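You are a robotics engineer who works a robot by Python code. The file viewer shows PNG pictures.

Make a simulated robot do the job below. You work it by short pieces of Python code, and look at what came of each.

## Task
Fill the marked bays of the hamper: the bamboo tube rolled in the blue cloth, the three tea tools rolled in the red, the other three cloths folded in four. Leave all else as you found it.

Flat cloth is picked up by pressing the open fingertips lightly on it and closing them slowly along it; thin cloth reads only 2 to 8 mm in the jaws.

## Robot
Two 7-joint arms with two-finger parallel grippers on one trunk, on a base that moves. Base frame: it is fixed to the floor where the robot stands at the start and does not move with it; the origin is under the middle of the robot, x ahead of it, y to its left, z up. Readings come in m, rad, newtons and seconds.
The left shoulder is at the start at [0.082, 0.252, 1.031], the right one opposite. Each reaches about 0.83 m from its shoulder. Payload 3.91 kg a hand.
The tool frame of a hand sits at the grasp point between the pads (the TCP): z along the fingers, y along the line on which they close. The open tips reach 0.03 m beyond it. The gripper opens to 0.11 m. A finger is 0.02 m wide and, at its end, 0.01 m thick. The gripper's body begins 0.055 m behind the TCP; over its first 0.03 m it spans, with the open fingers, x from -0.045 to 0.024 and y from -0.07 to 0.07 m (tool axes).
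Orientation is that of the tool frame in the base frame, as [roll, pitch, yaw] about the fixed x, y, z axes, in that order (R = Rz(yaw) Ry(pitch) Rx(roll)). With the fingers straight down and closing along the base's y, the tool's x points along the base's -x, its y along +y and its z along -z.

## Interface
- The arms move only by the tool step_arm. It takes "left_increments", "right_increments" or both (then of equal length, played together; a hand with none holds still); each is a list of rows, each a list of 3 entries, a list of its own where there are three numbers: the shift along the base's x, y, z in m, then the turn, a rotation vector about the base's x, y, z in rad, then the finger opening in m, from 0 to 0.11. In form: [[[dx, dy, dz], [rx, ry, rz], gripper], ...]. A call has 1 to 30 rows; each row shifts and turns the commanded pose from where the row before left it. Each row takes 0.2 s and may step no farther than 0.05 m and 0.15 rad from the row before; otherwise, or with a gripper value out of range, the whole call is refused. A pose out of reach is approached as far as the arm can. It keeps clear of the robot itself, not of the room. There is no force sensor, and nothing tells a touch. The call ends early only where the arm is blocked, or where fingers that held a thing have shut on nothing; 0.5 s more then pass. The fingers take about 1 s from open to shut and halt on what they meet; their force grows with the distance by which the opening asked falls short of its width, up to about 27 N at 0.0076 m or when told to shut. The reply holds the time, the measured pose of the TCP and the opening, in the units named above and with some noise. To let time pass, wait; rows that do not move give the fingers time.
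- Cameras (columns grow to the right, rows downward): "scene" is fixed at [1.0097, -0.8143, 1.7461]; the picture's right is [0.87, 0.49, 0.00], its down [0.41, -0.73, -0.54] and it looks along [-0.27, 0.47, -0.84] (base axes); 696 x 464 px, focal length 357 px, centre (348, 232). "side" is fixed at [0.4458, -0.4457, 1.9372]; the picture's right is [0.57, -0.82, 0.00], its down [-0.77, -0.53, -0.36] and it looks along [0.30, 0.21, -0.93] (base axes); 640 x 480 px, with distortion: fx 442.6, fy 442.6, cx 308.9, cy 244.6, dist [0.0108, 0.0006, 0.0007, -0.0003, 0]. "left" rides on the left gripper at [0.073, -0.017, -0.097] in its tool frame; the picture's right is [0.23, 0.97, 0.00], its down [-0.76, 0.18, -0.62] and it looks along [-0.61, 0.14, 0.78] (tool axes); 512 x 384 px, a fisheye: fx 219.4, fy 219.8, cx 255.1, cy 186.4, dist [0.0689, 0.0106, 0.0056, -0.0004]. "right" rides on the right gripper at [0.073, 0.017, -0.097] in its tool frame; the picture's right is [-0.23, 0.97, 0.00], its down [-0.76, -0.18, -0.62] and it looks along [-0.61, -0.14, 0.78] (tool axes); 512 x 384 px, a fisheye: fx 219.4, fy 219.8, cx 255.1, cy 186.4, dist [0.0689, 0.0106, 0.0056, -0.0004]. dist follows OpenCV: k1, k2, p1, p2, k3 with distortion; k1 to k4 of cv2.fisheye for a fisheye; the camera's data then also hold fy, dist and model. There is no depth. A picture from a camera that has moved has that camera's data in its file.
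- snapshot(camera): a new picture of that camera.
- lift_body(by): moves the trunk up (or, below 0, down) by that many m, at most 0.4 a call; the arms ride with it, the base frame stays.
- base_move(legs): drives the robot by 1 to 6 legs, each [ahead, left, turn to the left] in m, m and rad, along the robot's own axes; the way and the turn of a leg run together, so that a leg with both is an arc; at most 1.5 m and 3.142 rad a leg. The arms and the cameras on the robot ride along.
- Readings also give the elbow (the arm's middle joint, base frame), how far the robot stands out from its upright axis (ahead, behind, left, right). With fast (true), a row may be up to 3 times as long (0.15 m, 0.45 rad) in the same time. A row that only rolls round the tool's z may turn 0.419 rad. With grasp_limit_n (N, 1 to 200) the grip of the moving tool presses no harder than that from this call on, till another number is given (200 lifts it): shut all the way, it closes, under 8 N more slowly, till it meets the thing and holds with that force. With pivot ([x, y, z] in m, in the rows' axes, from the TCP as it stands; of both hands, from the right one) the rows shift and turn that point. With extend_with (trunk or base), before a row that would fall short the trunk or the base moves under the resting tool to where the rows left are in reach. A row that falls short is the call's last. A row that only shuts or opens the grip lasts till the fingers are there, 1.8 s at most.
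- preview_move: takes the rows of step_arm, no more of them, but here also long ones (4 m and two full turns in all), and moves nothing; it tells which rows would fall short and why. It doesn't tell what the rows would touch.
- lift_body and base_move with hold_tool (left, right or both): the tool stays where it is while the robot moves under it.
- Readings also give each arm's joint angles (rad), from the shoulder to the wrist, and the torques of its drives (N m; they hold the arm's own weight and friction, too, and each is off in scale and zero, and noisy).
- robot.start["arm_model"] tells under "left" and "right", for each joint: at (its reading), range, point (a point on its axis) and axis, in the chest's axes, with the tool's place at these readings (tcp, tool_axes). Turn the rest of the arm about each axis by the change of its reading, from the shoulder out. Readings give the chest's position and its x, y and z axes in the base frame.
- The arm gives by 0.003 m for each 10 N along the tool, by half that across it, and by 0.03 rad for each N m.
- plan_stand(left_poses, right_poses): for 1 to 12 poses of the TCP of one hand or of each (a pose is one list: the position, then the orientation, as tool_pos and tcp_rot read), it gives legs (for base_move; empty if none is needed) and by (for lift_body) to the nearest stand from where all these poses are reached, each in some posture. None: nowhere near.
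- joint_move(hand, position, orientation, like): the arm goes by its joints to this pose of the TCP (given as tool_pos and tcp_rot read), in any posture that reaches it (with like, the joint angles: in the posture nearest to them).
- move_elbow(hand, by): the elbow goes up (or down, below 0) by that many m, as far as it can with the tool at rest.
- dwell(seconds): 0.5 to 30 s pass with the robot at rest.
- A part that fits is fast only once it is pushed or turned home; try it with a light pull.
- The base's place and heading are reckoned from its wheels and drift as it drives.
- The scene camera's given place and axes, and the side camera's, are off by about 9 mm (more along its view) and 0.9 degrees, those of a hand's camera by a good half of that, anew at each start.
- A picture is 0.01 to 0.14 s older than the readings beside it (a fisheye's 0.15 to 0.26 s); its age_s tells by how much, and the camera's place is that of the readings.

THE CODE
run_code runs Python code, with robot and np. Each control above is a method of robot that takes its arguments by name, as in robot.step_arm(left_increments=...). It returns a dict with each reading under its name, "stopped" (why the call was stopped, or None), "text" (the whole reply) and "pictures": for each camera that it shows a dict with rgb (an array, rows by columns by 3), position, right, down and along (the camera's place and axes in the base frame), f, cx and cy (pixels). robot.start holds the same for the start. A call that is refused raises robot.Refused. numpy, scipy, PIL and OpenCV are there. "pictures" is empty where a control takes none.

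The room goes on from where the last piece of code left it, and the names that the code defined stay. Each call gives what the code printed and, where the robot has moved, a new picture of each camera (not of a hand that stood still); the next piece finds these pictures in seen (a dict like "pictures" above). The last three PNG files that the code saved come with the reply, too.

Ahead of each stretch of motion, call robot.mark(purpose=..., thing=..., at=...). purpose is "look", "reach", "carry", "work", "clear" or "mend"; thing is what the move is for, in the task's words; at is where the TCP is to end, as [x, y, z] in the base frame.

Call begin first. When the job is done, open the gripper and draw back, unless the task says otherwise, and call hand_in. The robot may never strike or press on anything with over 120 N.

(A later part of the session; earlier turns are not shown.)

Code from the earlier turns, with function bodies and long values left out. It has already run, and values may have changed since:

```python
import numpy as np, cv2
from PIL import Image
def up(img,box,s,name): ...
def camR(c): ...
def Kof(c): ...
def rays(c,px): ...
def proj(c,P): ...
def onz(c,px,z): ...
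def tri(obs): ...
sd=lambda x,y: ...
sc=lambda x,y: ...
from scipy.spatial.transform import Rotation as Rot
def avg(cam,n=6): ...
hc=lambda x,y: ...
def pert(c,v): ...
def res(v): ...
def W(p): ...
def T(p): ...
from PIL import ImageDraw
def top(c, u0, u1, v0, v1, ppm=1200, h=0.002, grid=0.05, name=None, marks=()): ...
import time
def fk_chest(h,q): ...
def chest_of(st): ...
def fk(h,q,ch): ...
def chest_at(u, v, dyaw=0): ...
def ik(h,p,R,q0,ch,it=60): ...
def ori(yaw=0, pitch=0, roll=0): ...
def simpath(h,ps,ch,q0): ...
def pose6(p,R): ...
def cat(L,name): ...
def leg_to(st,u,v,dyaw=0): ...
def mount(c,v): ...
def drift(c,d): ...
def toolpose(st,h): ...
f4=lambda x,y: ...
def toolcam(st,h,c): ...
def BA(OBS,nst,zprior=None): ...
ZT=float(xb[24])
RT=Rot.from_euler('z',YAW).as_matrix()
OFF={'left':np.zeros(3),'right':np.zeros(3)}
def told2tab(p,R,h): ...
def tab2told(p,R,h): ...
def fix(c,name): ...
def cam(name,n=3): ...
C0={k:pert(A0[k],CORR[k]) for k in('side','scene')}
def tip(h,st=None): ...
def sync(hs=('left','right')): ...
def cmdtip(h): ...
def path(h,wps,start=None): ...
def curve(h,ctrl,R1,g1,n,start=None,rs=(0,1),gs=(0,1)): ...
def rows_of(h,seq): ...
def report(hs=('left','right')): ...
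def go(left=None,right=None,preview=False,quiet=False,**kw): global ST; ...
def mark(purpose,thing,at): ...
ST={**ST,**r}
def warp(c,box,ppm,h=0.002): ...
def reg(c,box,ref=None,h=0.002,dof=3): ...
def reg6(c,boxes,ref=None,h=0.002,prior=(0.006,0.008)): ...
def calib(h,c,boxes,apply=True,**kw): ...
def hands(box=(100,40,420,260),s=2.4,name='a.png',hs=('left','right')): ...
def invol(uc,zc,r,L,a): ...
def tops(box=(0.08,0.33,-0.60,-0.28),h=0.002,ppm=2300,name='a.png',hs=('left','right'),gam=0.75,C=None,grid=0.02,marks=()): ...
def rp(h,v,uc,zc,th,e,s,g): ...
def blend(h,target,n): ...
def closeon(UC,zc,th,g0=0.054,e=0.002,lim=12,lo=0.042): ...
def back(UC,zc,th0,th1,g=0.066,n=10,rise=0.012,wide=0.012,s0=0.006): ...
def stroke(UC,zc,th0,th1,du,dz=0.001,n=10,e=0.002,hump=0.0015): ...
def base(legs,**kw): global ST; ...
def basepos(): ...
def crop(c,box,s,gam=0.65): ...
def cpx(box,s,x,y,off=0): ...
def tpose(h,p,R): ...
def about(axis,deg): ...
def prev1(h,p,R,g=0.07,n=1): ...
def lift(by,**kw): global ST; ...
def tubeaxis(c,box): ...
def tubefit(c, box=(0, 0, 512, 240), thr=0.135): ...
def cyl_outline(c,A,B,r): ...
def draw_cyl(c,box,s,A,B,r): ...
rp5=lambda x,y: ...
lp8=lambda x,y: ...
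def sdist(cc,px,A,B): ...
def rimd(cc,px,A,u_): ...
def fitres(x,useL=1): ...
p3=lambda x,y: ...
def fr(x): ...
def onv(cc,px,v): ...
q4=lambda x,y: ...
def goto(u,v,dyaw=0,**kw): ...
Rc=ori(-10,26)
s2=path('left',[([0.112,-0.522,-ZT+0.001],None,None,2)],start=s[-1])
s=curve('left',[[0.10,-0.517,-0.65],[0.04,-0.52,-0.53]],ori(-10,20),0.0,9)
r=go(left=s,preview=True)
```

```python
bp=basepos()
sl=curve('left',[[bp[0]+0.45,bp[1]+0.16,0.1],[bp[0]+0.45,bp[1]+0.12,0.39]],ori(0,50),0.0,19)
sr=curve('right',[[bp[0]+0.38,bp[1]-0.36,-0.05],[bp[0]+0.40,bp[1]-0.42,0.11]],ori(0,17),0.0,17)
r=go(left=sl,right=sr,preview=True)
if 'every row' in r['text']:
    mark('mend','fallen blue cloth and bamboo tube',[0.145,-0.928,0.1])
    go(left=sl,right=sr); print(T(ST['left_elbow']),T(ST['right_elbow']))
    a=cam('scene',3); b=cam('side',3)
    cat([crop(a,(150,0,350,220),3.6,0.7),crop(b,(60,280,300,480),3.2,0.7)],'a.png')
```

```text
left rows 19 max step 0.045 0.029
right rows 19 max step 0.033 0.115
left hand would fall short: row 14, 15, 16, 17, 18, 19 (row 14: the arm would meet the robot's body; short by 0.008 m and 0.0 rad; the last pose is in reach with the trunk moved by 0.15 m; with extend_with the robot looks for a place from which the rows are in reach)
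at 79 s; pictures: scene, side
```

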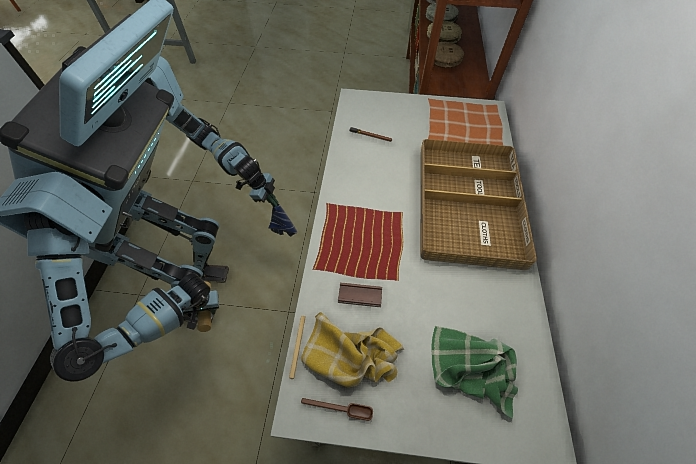

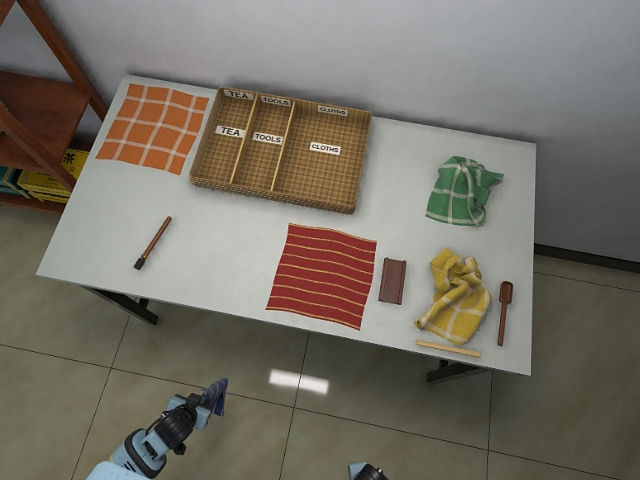

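```python
for Rr in [ori(-30,10,-50),ori(-30,0,-45)]:
    sl=curve('left',[[bp[0]+0.48,bp[1]+0.17,0.1],[bp[0]+0.46,bp[1]+0.12,0.39]],Rr,0.0,19)
    r=go(left=sl,right=sr,preview=True)
    if 'every row' in r['text']:
        mark('mend','fallen blue cloth and bamboo tube',[0.145,-0.928,0.1])
        go(left=sl,right=sr); print(T(ST['left_elbow']),T(ST['right_elbow']))
        a=cam('scene',3); b=cam('side',3)
        cat([crop(a,(150,0,350,220),3.6,0.7),crop(b,(60,280,300,480),3.2,0.7)],'a.png'); break
```

```text
left rows 19 max step 0.045 0.045
right rows 19 max step 0.033 0.115
every row is in reach
clock 83.3 wall 22
left tip [-0.1733 -0.5429  0.3921] err [ 0.1 -0.1  2.1] rot err [ 0.   0.1 -0. ] open 0.0022 q [ 2.18  0.59 -0.52  1.75  1.9  -1.71  0.91] tau [15.94, 0.99, 5.66, -0.49, -0.14, 0.89, -0.06]
right tip [-0.2334 -1.0828  0.1108] err [ 0.  -0.   0.8] rot err [-0.1  0.1 -0.1] open 0.0438 q [ 1.17  1.81 -0.37  2.3   1.68 -1.36  0.64] tau [6.0, 10.89, 7.85, -2.15, -0.2, 0.29, -0.02]
[-0.2754511  -0.22804632  0.26509746] [-0.56290525 -1.23374575  0.30389746]
at 85 s; pictures: scene, right, left, side, a.png
```

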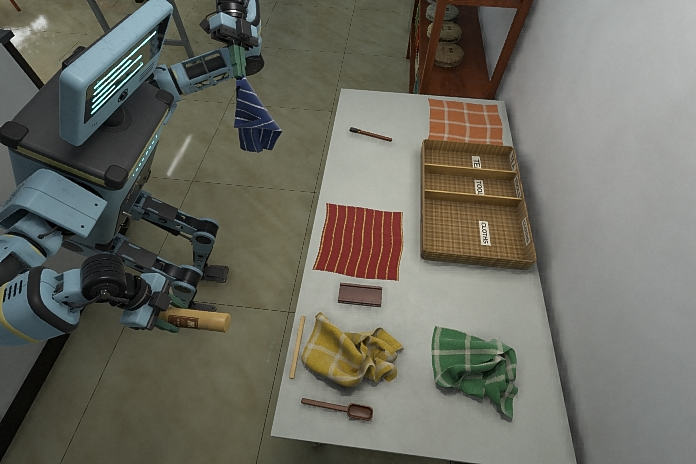

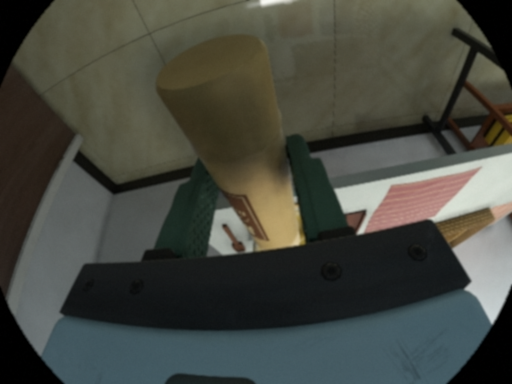

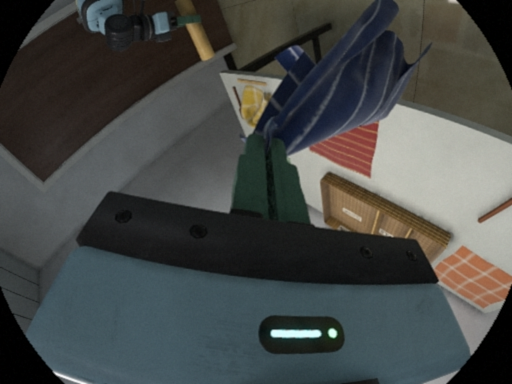

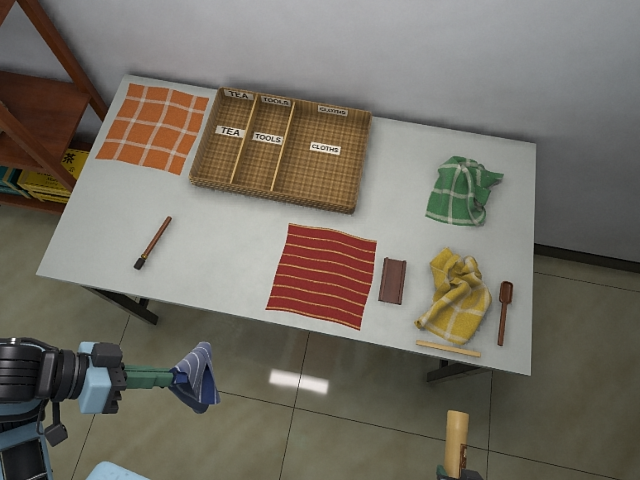

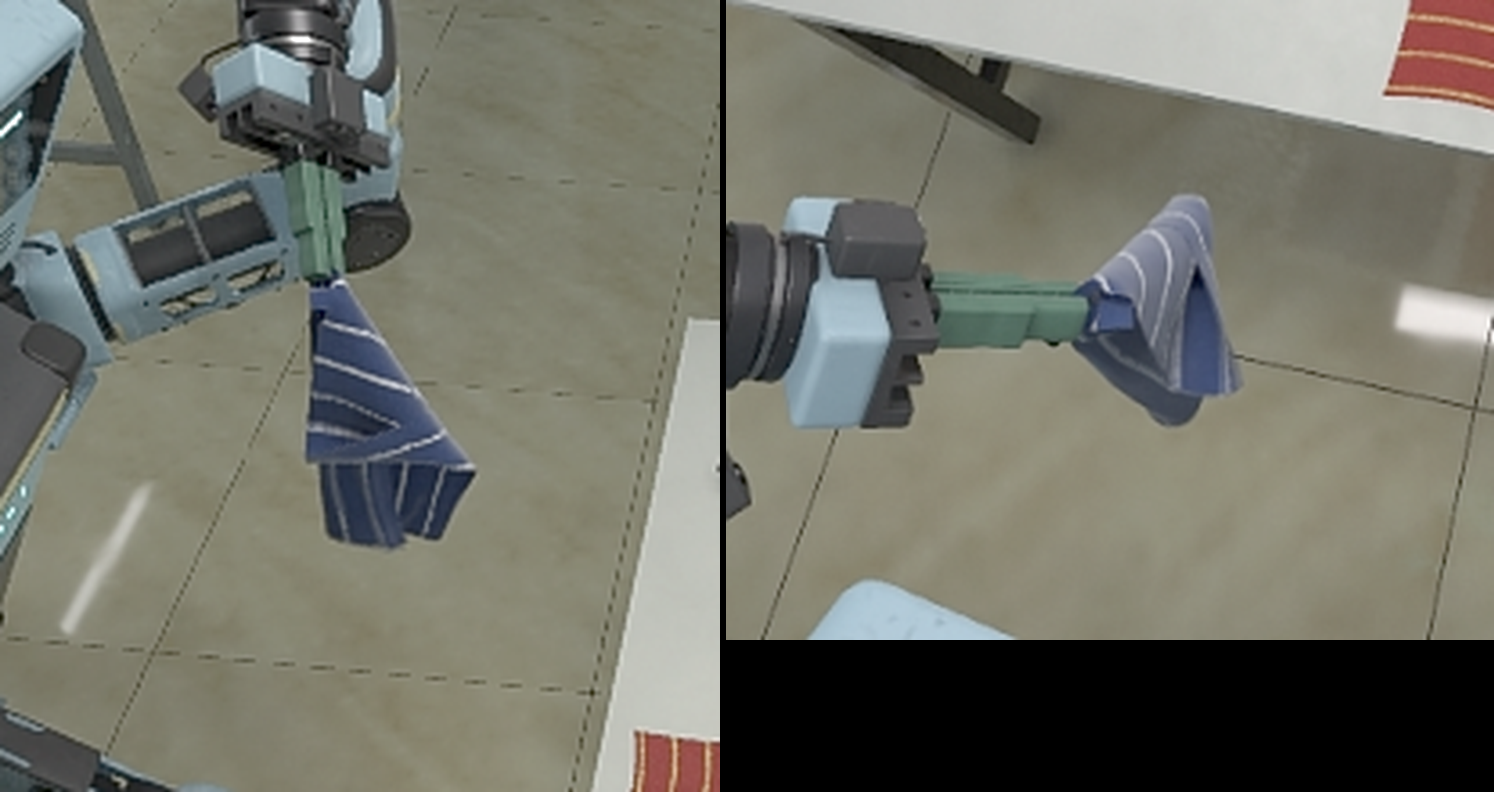

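```python
goto(-0.26,-0.50); report()
HC={h:cam(h,4) for h in('left','right')}
top(HC['right'],-0.02,0.4,-1.3,-0.55,1800,name='a.png')
```

```text
base  None clock 88.0 [-0.27  -0.503  0.001]
left tip [ 0.1909 -0.3865  0.3918] err [0. 0. 0.] rot err [0. 0. 0.] open 0.0022 q [ 2.18  0.59 -0.52  1.75  1.9  -1.71  0.92] tau [16.28, 1.39, 5.62, -0.64, 0.04, 0.79, -0.16]
right tip [ 0.1294 -0.9262  0.1108] err [0. 0. 0.] rot err [0. 0. 0.] open 0.0438 q [ 1.17  1.81 -0.37  2.3   1.68 -1.36  0.64] tau [5.25, 10.23, 7.98, -2.0, -0.21, 0.23, 0.05]
at 90 s; pictures: scene, right, left, side, a.png
```

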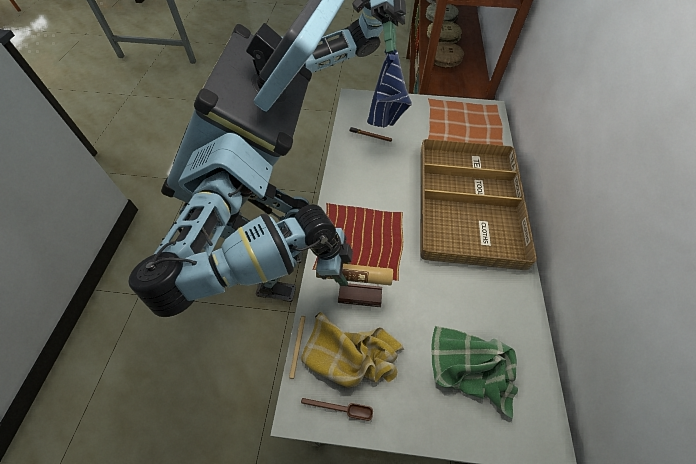

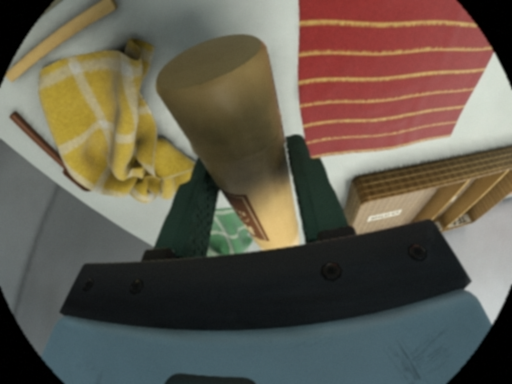

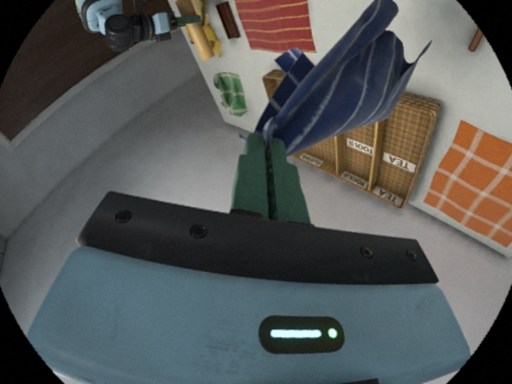

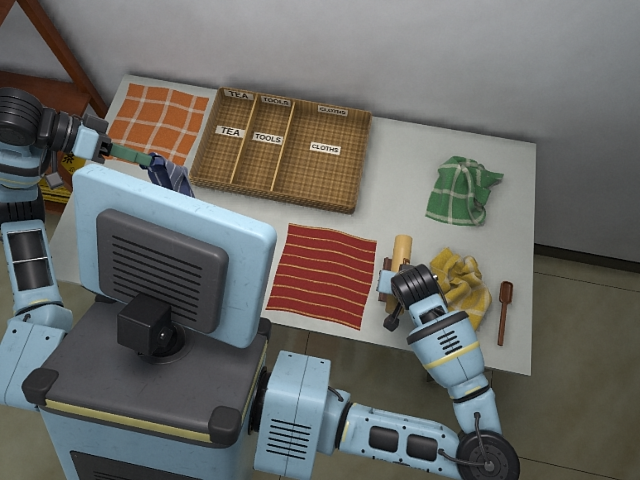

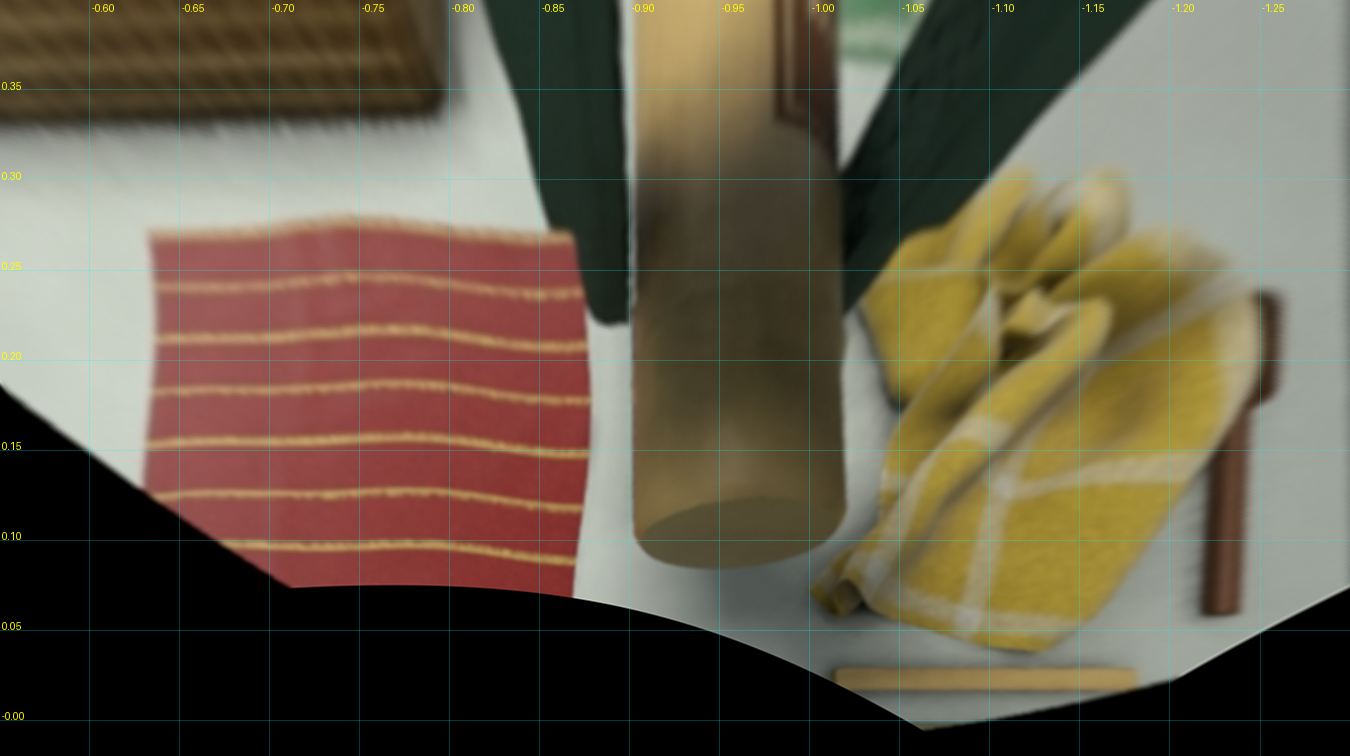

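```python
xr=calib('right',HC['right'],[(0.085,0.30,-0.872,-0.61),(0.005,0.034,-1.2,-1.0,0.004)],apply=False,prior=(0.015,0.02))
xl=calib('left',HC['left'],[(0.35,0.67,-0.29,-0.005),(0.01,0.2,-0.89,-0.64)],apply=False,prior=(0.015,0.02))
cr2=pert(HC['right'],np.r_[RT@xr[:3],RT@xr[3:]]); cl2=pert(HC['left'],np.r_[RT@xl[:3],RT@xl[3:]])
cat([top(k,-0.02,0.33,-1.25,-0.58,1100) for k in(cr2,C0['side'])],'a.png')
cat([top(k,-0.02,0.68,-1.0,0.0,750) for k in(cl2,C0['side'])],'b.png')
```

```text
right reg [ 0.0001 -0.0006  0.0009  0.0133 -0.0035  0.001 ] rms 0.26 12400 -> OFF [ 0.0022 -0.0009  0.0014]
left reg [-0.0006 -0.0015  0.0005  0.0043 -0.0023  0.0016] rms 0.28 12619 -> OFF [ 0.0007 -0.0028 -0.0002]
at 90 s; pictures: a.png, b.png
```

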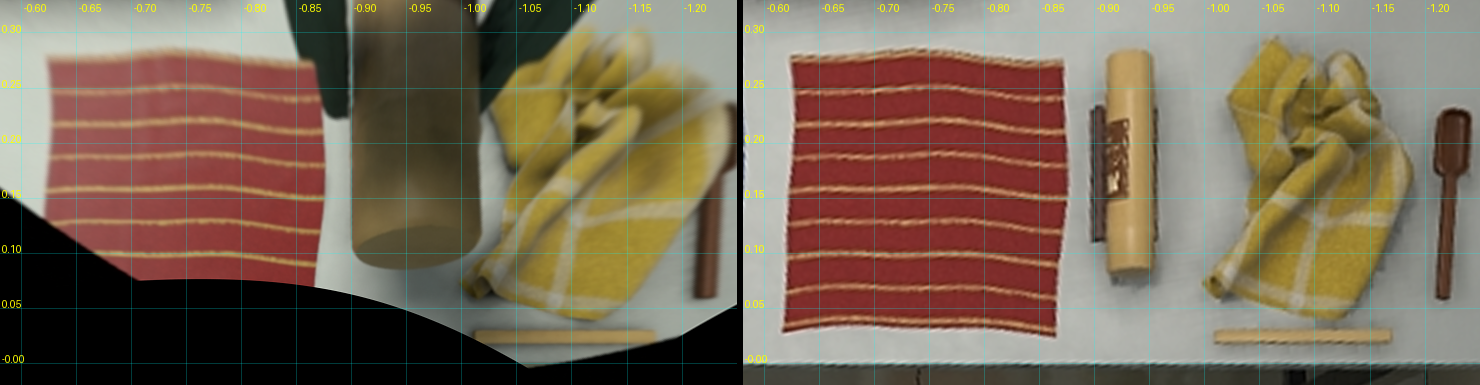

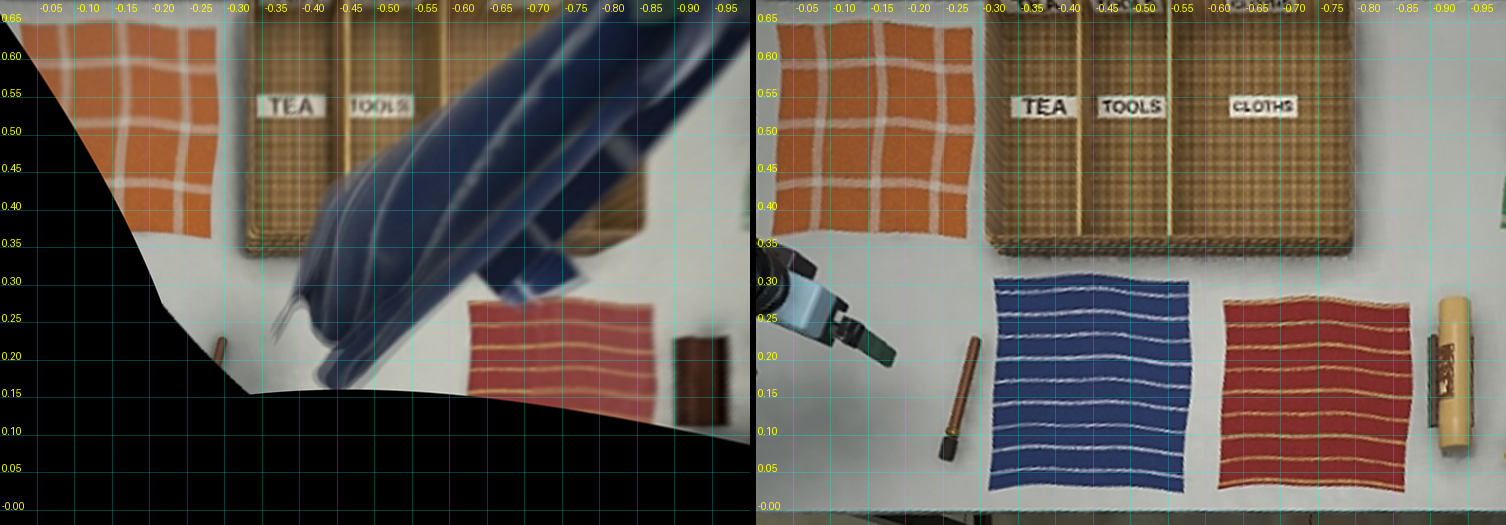

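```python
OFF['right']=np.array([0.0022,-0.0009,0.002]); OFF['left']=np.array([0.0007,-0.0025,-0.0003])
mark('mend','bamboo tube',[0.1435,-0.928,0.024])
s=curve('right',[[0.1435,-0.928,0.07],[0.1435,-0.9278,0.0238]],ori(0,17),0.0,5)
go(right=s)
go(right=path('right',[(None,None,0.064,1),([0.14,-0.926,0.06],None,None,2)]))
a=cam('scene',4); b=cam('side',4); HC={h:cam(h,4) for h in('left','right')}
cat([crop(a,(350,30,440,140),7,0.6),crop(HC['left'],(230,0,450,170),4,0.55)],'a.png')
```

```text
clock 91.8 wall 7
right tip [ 0.143  -0.9276  0.0238] err [-0.5  0.2 -0. ] rot err [ 0.   0.1 -0.1] open 0.0438 q [ 1.04  1.74 -0.54  2.3   1.44 -1.18  0.7 ] tau [6.9, 12.01, 7.89, -0.16, -0.11, 0.24, -0.02]
clock 93.1 wall 7
right tip [ 0.1401 -0.9256  0.0604] err [0.1 0.4 0.4] rot err [-0.   0.  -0.2] open 0.0638 q [ 1.09  1.77 -0.46  2.3   1.54 -1.25  0.68] tau [5.26, 10.72, 7.32, -1.21, -0.21, 0.17, 0.02]
at 93 s; pictures: scene, right, side, a.png
```

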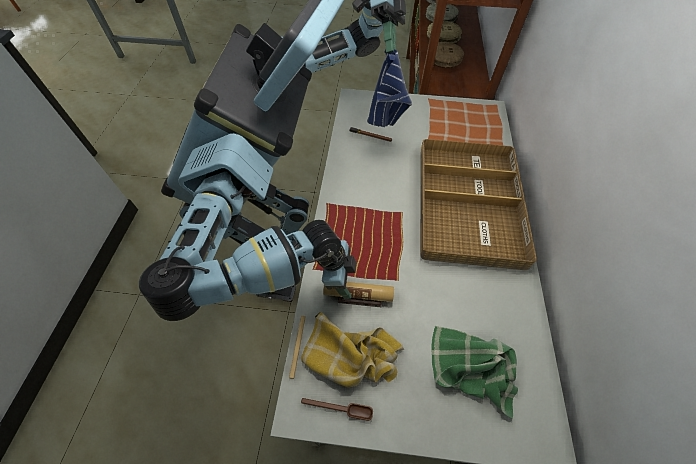

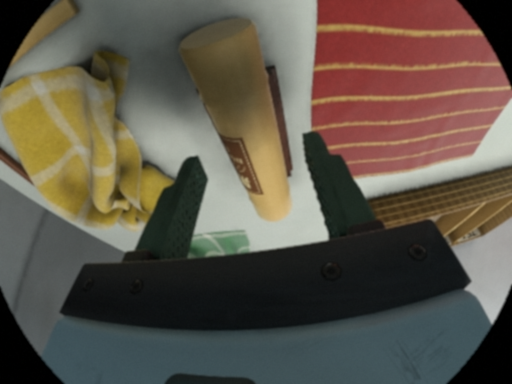

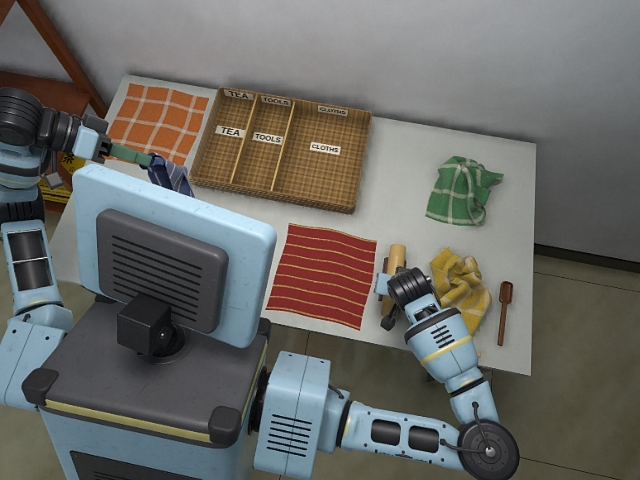

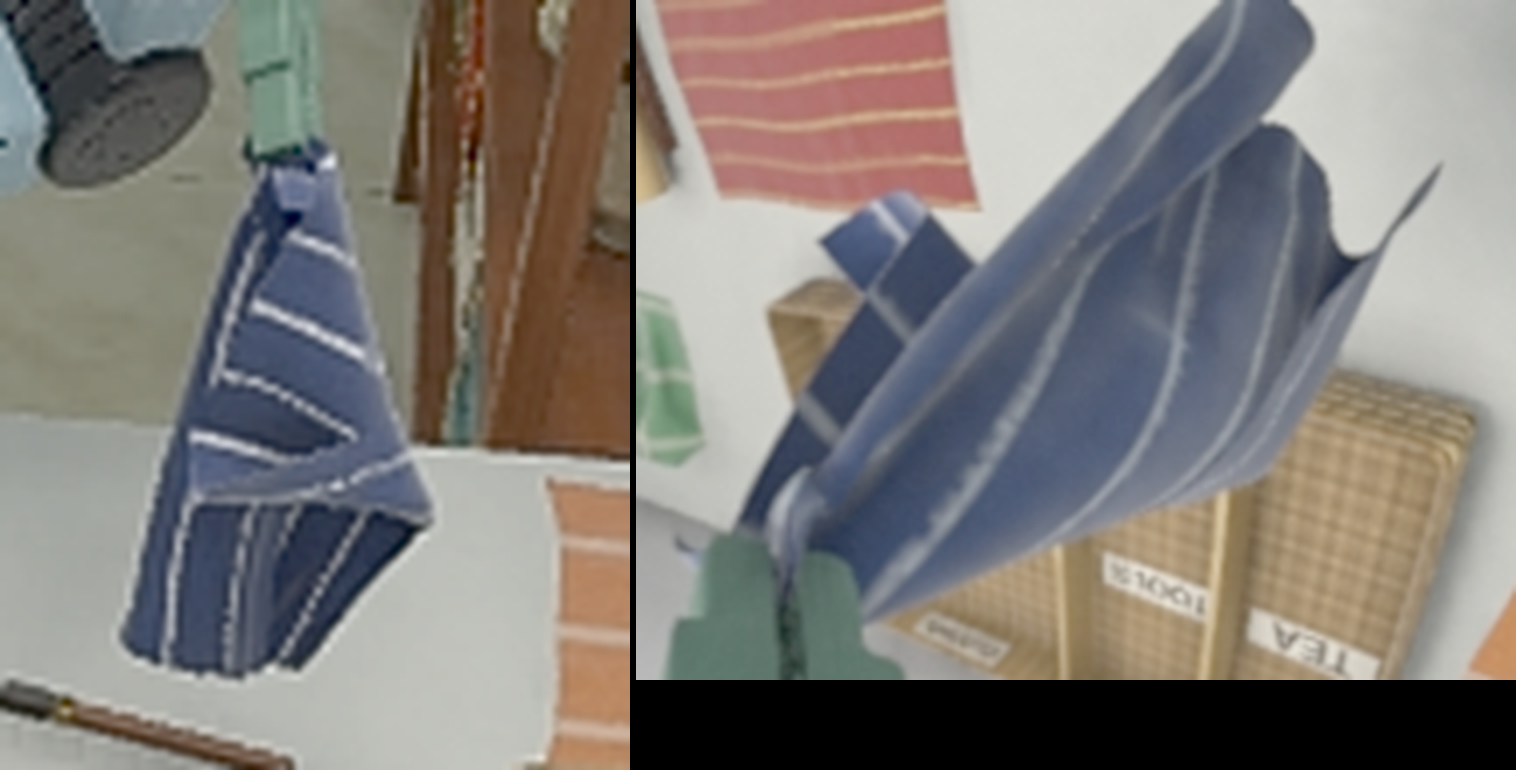

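```python
Rh=Rot.from_euler('z',-20,degrees=True).as_matrix()@ori(-90,0,75)
print(Rh.round(2))
s=curve('right',[[0.14,-0.88,0.2],[0.13,-0.54,0.22]],Rh,0.05,16)
r=go(right=s,preview=True)
if 'every row' in r['text']:
    mark('mend','blue cloth, second corner',[0.17,-0.45,0.2])
    go(right=s); a=cam('scene',4); b=cam('side',4); HC={h:cam(h,4) for h in('left','right')}
    crop(HC['right'],(100,0,420,260),4,0.55).save('a.png')
```

```text
[[ 0.09  0.94  0.33]
 [ 0.24 -0.34  0.91]
 [ 0.97  0.   -0.26]]
right rows 16 max step 0.034 0.145
right hand would fall short: row 16 (row 16: joint 4, 6, 7 at its end (1 is at the shoulder); short by 0.007 m and 0.052 rad; the last pose is in reach with the trunk moved by -0.1 m; with extend_with the robot looks for a place from which the rows are in reach)
at 93 s; pictures: scene, side
```

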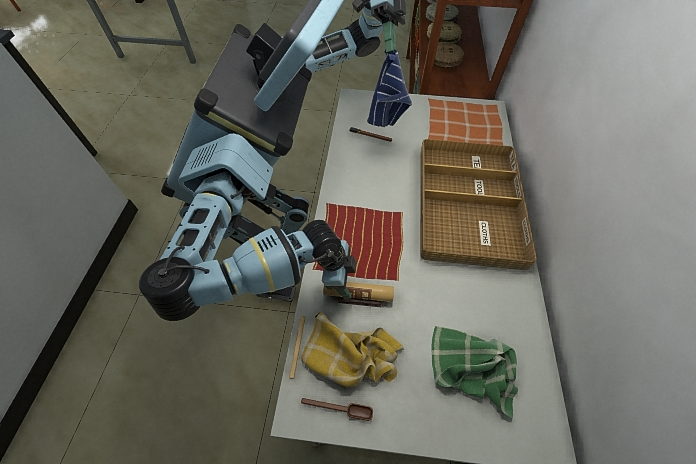

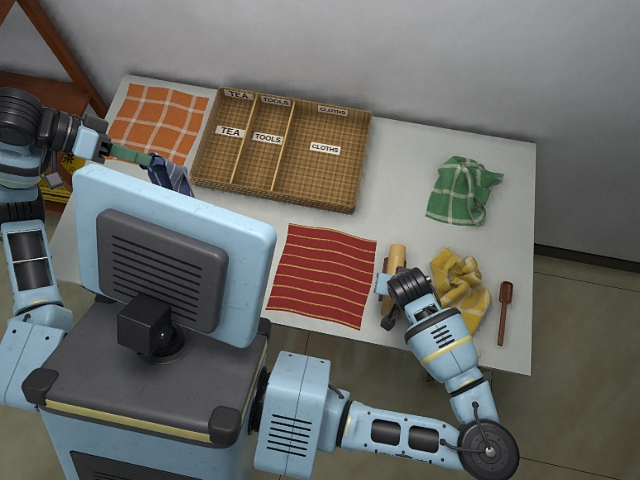

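```python
Rh=Rot.from_euler('z',-10,degrees=True).as_matrix()@ori(90,0,70)
s=curve('right',[[0.15,-0.88,0.2],[0.17,-0.55,0.2]],Rh,0.05,14)
r=go(right=s,preview=True)
if 'every row' in r['text']:
    mark('mend','blue cloth, second corner',[0.17,-0.45,0.2])
    go(right=s); a=cam('scene',4); b=cam('side',4); HC={h:cam(h,4) for h in('left','right')}
    crop(HC['right'],(100,0,420,260),4,0.55).save('a.png')
```

```text
right rows 14 max step 0.038 0.116
every row is in reach
clock 96.3 wall 13
right tip [ 0.17   -0.5499  0.2003] err [-0.   0.1  0.3] rot err [ 0.4 -0.2 -0.2] open 0.051 q [ 1.46  0.77 -0.56  2.28  1.65 -1.01 -0.17] tau [12.95, 2.46, 6.21, 1.33, 0.07, 0.83, 0.03]
at 96 s; pictures: scene, right, side, a.png
```

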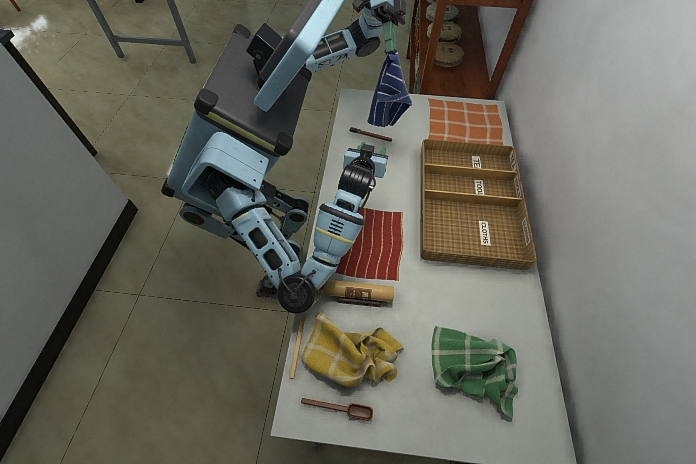

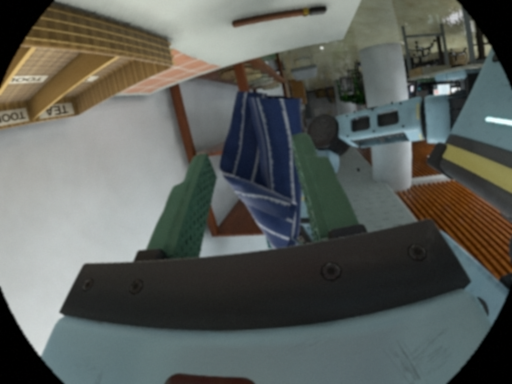

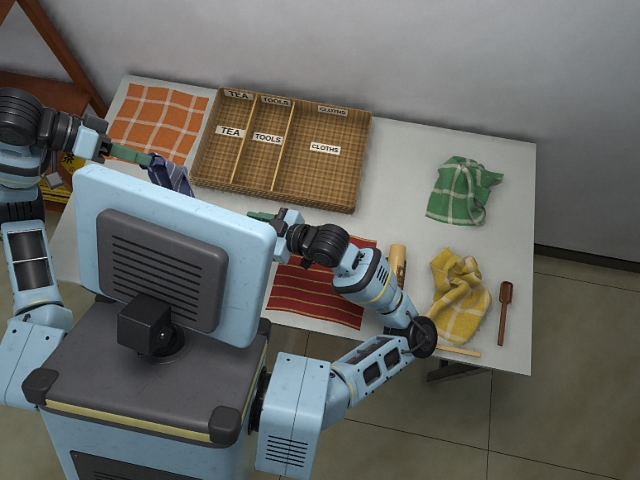

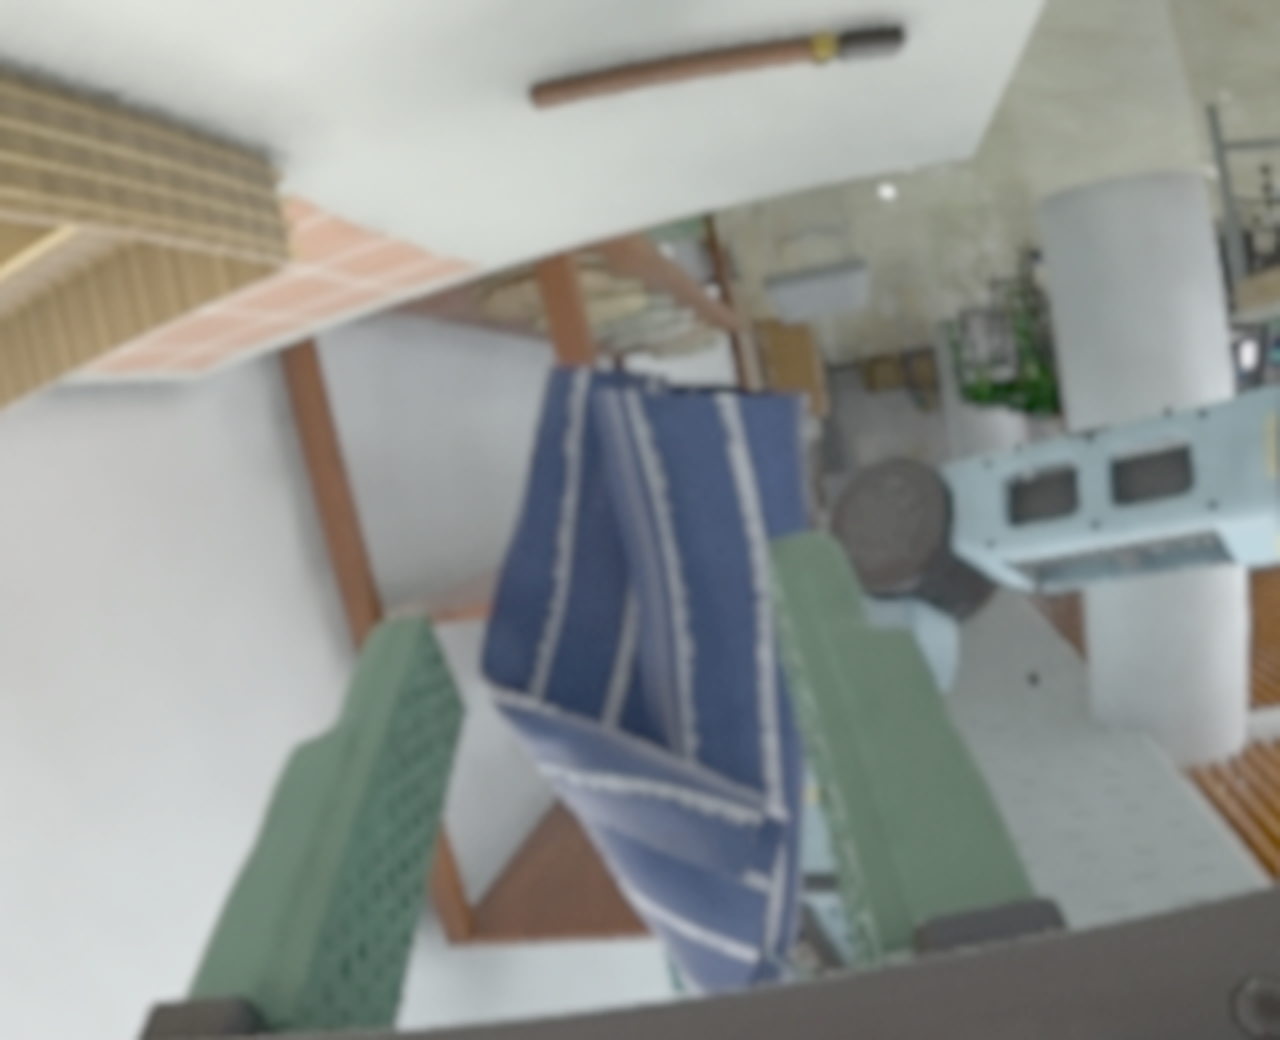

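```python
def vview(c,P,size=0.36,n=500,asp=1.0,gam=0.55,upv=(0,0,1)):
    o=c['position']; al=W(P)-o; D=np.linalg.norm(al); al/=D
    rt=np.cross(al,RT@np.array(upv,float)); rt/=np.linalg.norm(rt); dn=np.cross(al,rt); H=int(n*asp)
    v=dict(position=o,right=rt,down=dn,along=al,f=n*D/size,cx=n/2-.5,cy=H/2-.5)
    xx,yy=np.meshgrid(np.arange(n),np.arange(H)); d=np.c_[(xx.ravel()-v['cx'])/v['f'],(yy.ravel()-v['cy'])/v['f'],np.ones(xx.size)]@np.array([rt,dn,al])
    px=proj(c,o+d).astype(np.float32); im=cv2.remap(c['rgb'],px[:,0].reshape(H,n),px[:,1].reshape(H,n),cv2.INTER_CUBIC)
    v['rgb']=(255*(im/255.)**gam).astype(np.uint8); return v
def show(V,name='a.png',pts=(),lines=()):
    L=[]
    for v in V:
        I=Image.fromarray(v['rgb']); D=ImageDraw.Draw(I)
        for i,p in enumerate(pts):
            x,y=proj(v,W(p))[0]; D.ellipse([x-4,y-4,x+4,y+4],outline=(255,0,255),width=2); D.text((x+6,y-6),str(i),fill=(255,0,255))
        for l in lines: D.line([tuple(q) for q in proj(v,W(np.array(l)))],fill=(255,128,0))
        L.append(I)
    cat(L,name); OFFS=np.cumsum([0]+[i.width+6 for i in L])[:-1]
    for v,o_ in zip(V,OFFS): v['x0']=int(o_)
def pick(*obs):
    X,e=tri([(v,(x-v['x0'],y)) for v,x,y in obs]); print(T(X).round(4),np.round(e,4)); return T(X)
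Pc=[0.19,-0.39,0.25]
V=[vview(HC['right'],Pc,0.24,500,1.7),vview(a,Pc,0.24,500,1.7),vview(HC['left'],Pc,0.3,500,1.7,upv=(0,1,0))]
show(V)
```

```text
at 96 s; pictures: a.png
```

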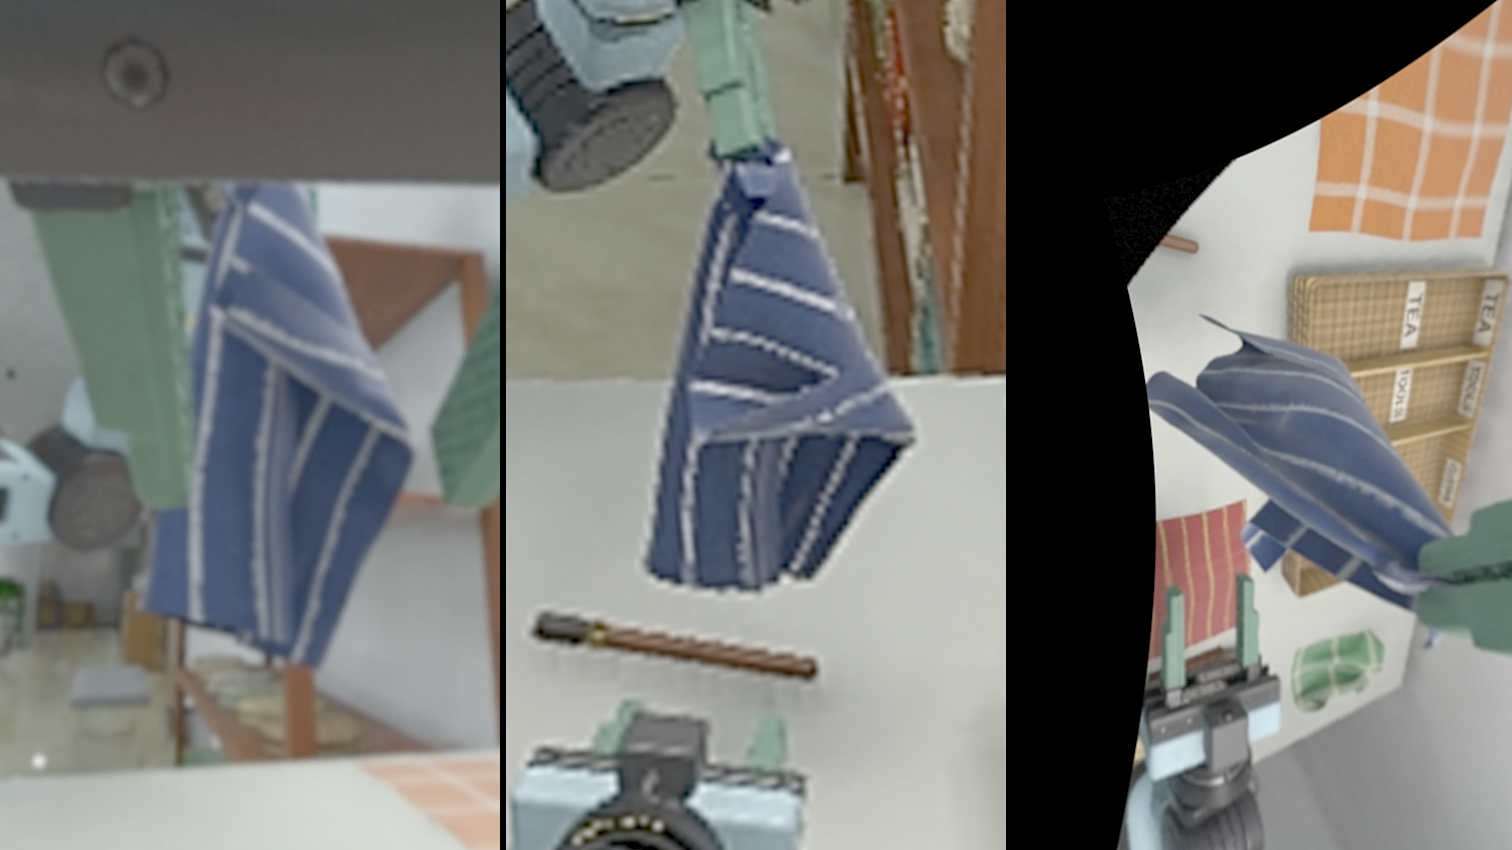

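```python
R_,A_,L_=V
pts=[pick((R_,217,308),(A_,692,418),(L_,1265,571)),
pick((A_,697,440),(L_,1243,532)),
pick((R_,412,447),(A_,913,437)),
pick((R_,143,608),(A_,645,570),(L_,1150,385)),
pick((R_,317,665),(A_,812,578),(L_,1199,315)),
pick((A_,712,333),(L_,1340,578)),
pick((A_,695,386),(L_,1290,535))]
V=[vview(HC['right'],pts[0],0.12,500,1.3),vview(a,pts[0],0.12,500,1.3),vview(HC['left'],pts[0],0.12,500,1.3,upv=(0,1,0))]
show(V,pts=pts)
```

```text
[ 0.1649 -0.447   0.2934] [0.0098 0.0046 0.0099]
[ 0.1639 -0.4406  0.279 ] [0.0013 0.0013]
[ 0.2685 -0.3941  0.2427] [0.0032 0.0032]
[ 0.1394 -0.3882  0.1627] [0.0046 0.0058 0.0026]
[ 0.2148 -0.3529  0.1269] [0.0198 0.006  0.0241]
[ 0.1791 -0.4312  0.3367] [0.0103 0.0103]
[ 0.171  -0.4284  0.3046] [0.0097 0.0097]
at 96 s; pictures: a.png
```

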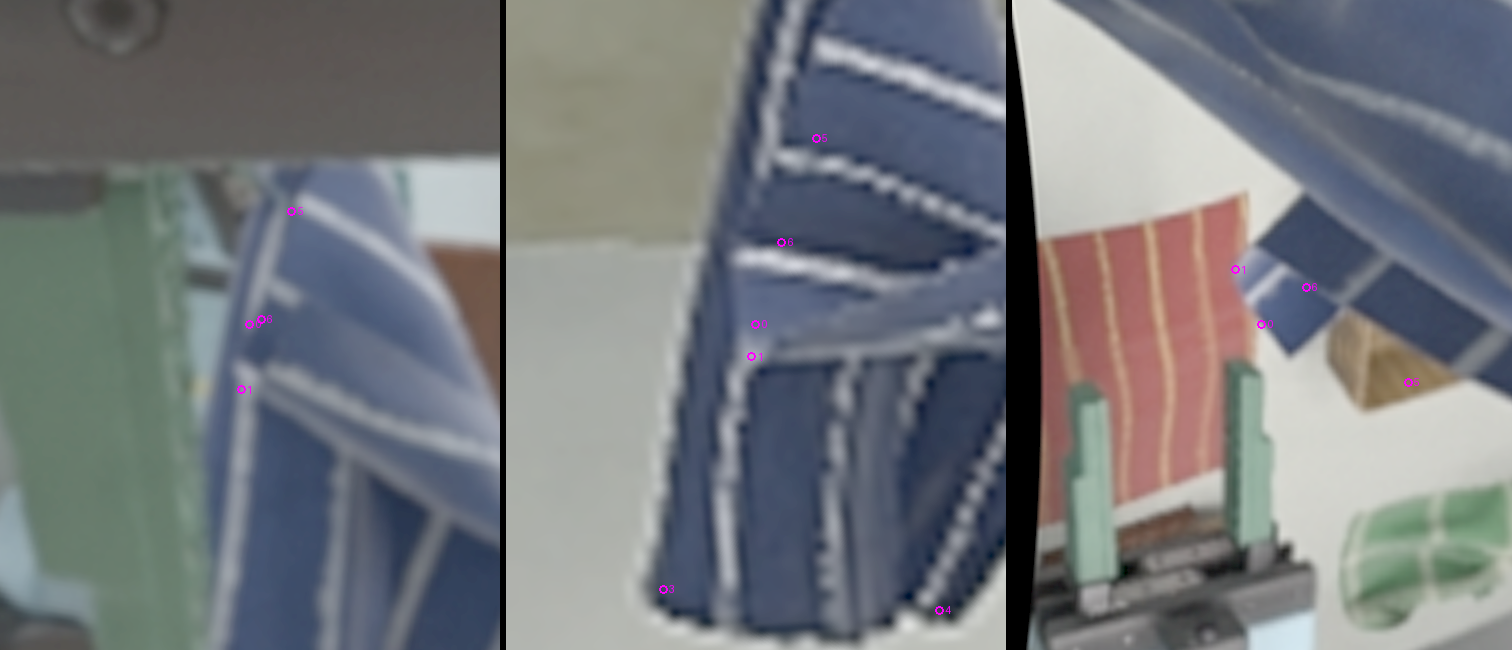

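```python
R_,A_,L_=V
pts=[pick((R_,278,300),(A_,750,185),(L_,1290,357)),
pick((R_,265,372),(A_,735,258),(L_,1250,302)),
pick((R_,272,287),(A_,773,155),(L_,1340,305)),
pick((R_,297,203),(A_,815,45),(L_,1455,365)),
pick((R_,278,300),(L_,1290,357)),pick((R_,265,372),(L_,1250,302)),pick((R_,272,287),(L_,1340,305)),pick((R_,297,203),(L_,1455,365))]
print(T(HC['left']['position']),T(HC['right']['position']))
# check the two hands against each other: right fingertips as the left camera sees them
p,R=tip('right'); g=ST['right_opening']
ft=[p+R@np.array([x,y*(g/2+0.002),0]) for x in(-.01,.01) for y in(-1,1)]
V=[vview(HC['right'],pts[0],0.12,500,1.3),vview(a,pts[0],0.12,500,1.3),vview(HC['left'],pts[0],0.12,500,1.3,upv=(0,1,0))]
show(V,pts=pts[:4]+ft)
```

```text
[ 0.1666 -0.4299  0.3164] [0.0107 0.0058 0.0071]
[ 0.1639 -0.4305  0.2955] [0.0101 0.0063 0.006 ]
[ 0.1716 -0.4186  0.3214] [0.0044 0.0033 0.0016]
[ 0.1808 -0.4143  0.3506] [0.0034 0.0025 0.0014]
[ 0.1706 -0.4565  0.2964] [0.0009 0.0009]
[ 0.1677 -0.4525  0.2788] [0.0001 0.0001]
[ 0.1741 -0.4264  0.3152] [0.0003 0.0003]
[ 0.1829 -0.4197  0.3464] [0.0007 0.0007]
[ 0.0975359  -0.28637729  0.4541605 ] [ 0.12709813 -0.67960788  0.17564142]
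at 96 s; pictures: a.png
```

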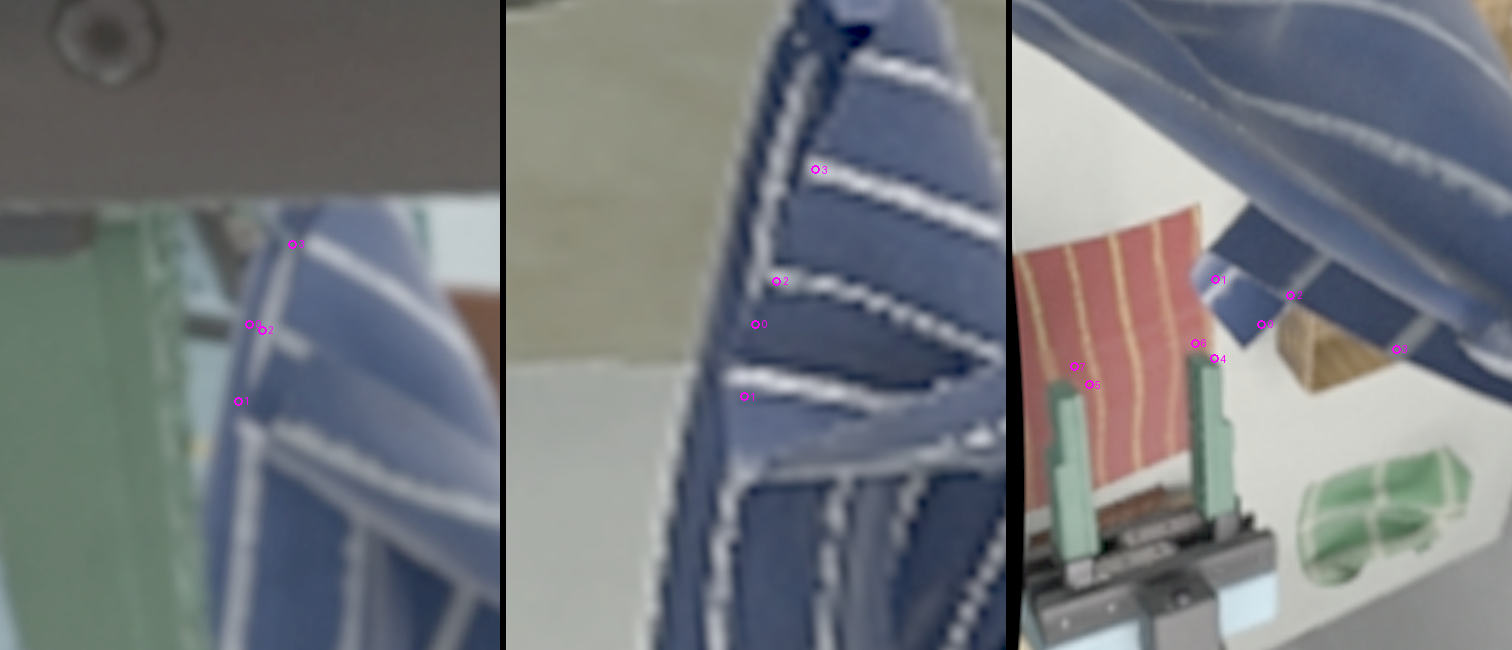

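```python
def rz(d): return Rot.from_euler('z',d,degrees=True).as_matrix()
pl,Rl=cmdtip('left'); pl2=np.array([0.26,-0.37,0.39])
Bc=pl2+rz(25)@(np.array([0.171,-0.4565,0.2964])-pl); print(Bc)
Rh=rz(-30)@ori(90,0,72); 
sl=curve('left',[pl2],rz(25)@Rl,0.0,10)
sr=curve('right',[Bc-0.05*Rh[:,2]+[0,0,-0.004]],Rh,0.026,10)
r=go(left=sl,right=sr,preview=True)
if 'every row' in r['text']:
    go(left=sl,right=sr); time.sleep(1.5)
    a=cam('scene',3); b=cam('side',3); HC={h:cam(h,3) for h in('left','right')}
    V=[vview(HC['right'],Bc,0.12,500,1.3),vview(b,Bc,0.16,500,1.3,upv=(1,0,0)),vview(HC['left'],Bc,0.12,500,1.3,upv=(0,1,0))]
    p,R=tip('right'); g=ST['right_opening']; ft=[p+R@np.array([x,y*(g/2+0.002),0]) for x in(-.01,.01) for y in(-1,1)]
    show(V,pts=[Bc]+ft)
```

```text
[ 0.27146661 -0.44105664  0.29452286]
left rows 10 max step 0.009 0.044
right rows 10 max step 0.019 0.035
every row is in reach
clock 99.0 wall 12
left tip [ 0.2597 -0.3702  0.3906] err [-0.3 -0.2  0.6] rot err [ 0.2 -0.1  0.1] open 0.0022 q [ 2.24  0.62 -0.64  1.75  1.6  -1.66  1.16] tau [16.5, 0.99, 6.34, -0.98, -0.18, 0.76, -0.13]
right tip [ 0.2474 -0.4825  0.3066] err [-0.3 -0.2  0.6] rot err [ 0.1 -0.2 -0.1] open 0.0253 q [ 1.86  0.47 -0.72  2.11  1.15 -1.15  0.41] tau [14.98, 0.46, 6.64, 0.67, -0.37, 0.81, 0.05]
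at 100 s; pictures: scene, right, left, side, a.png
```

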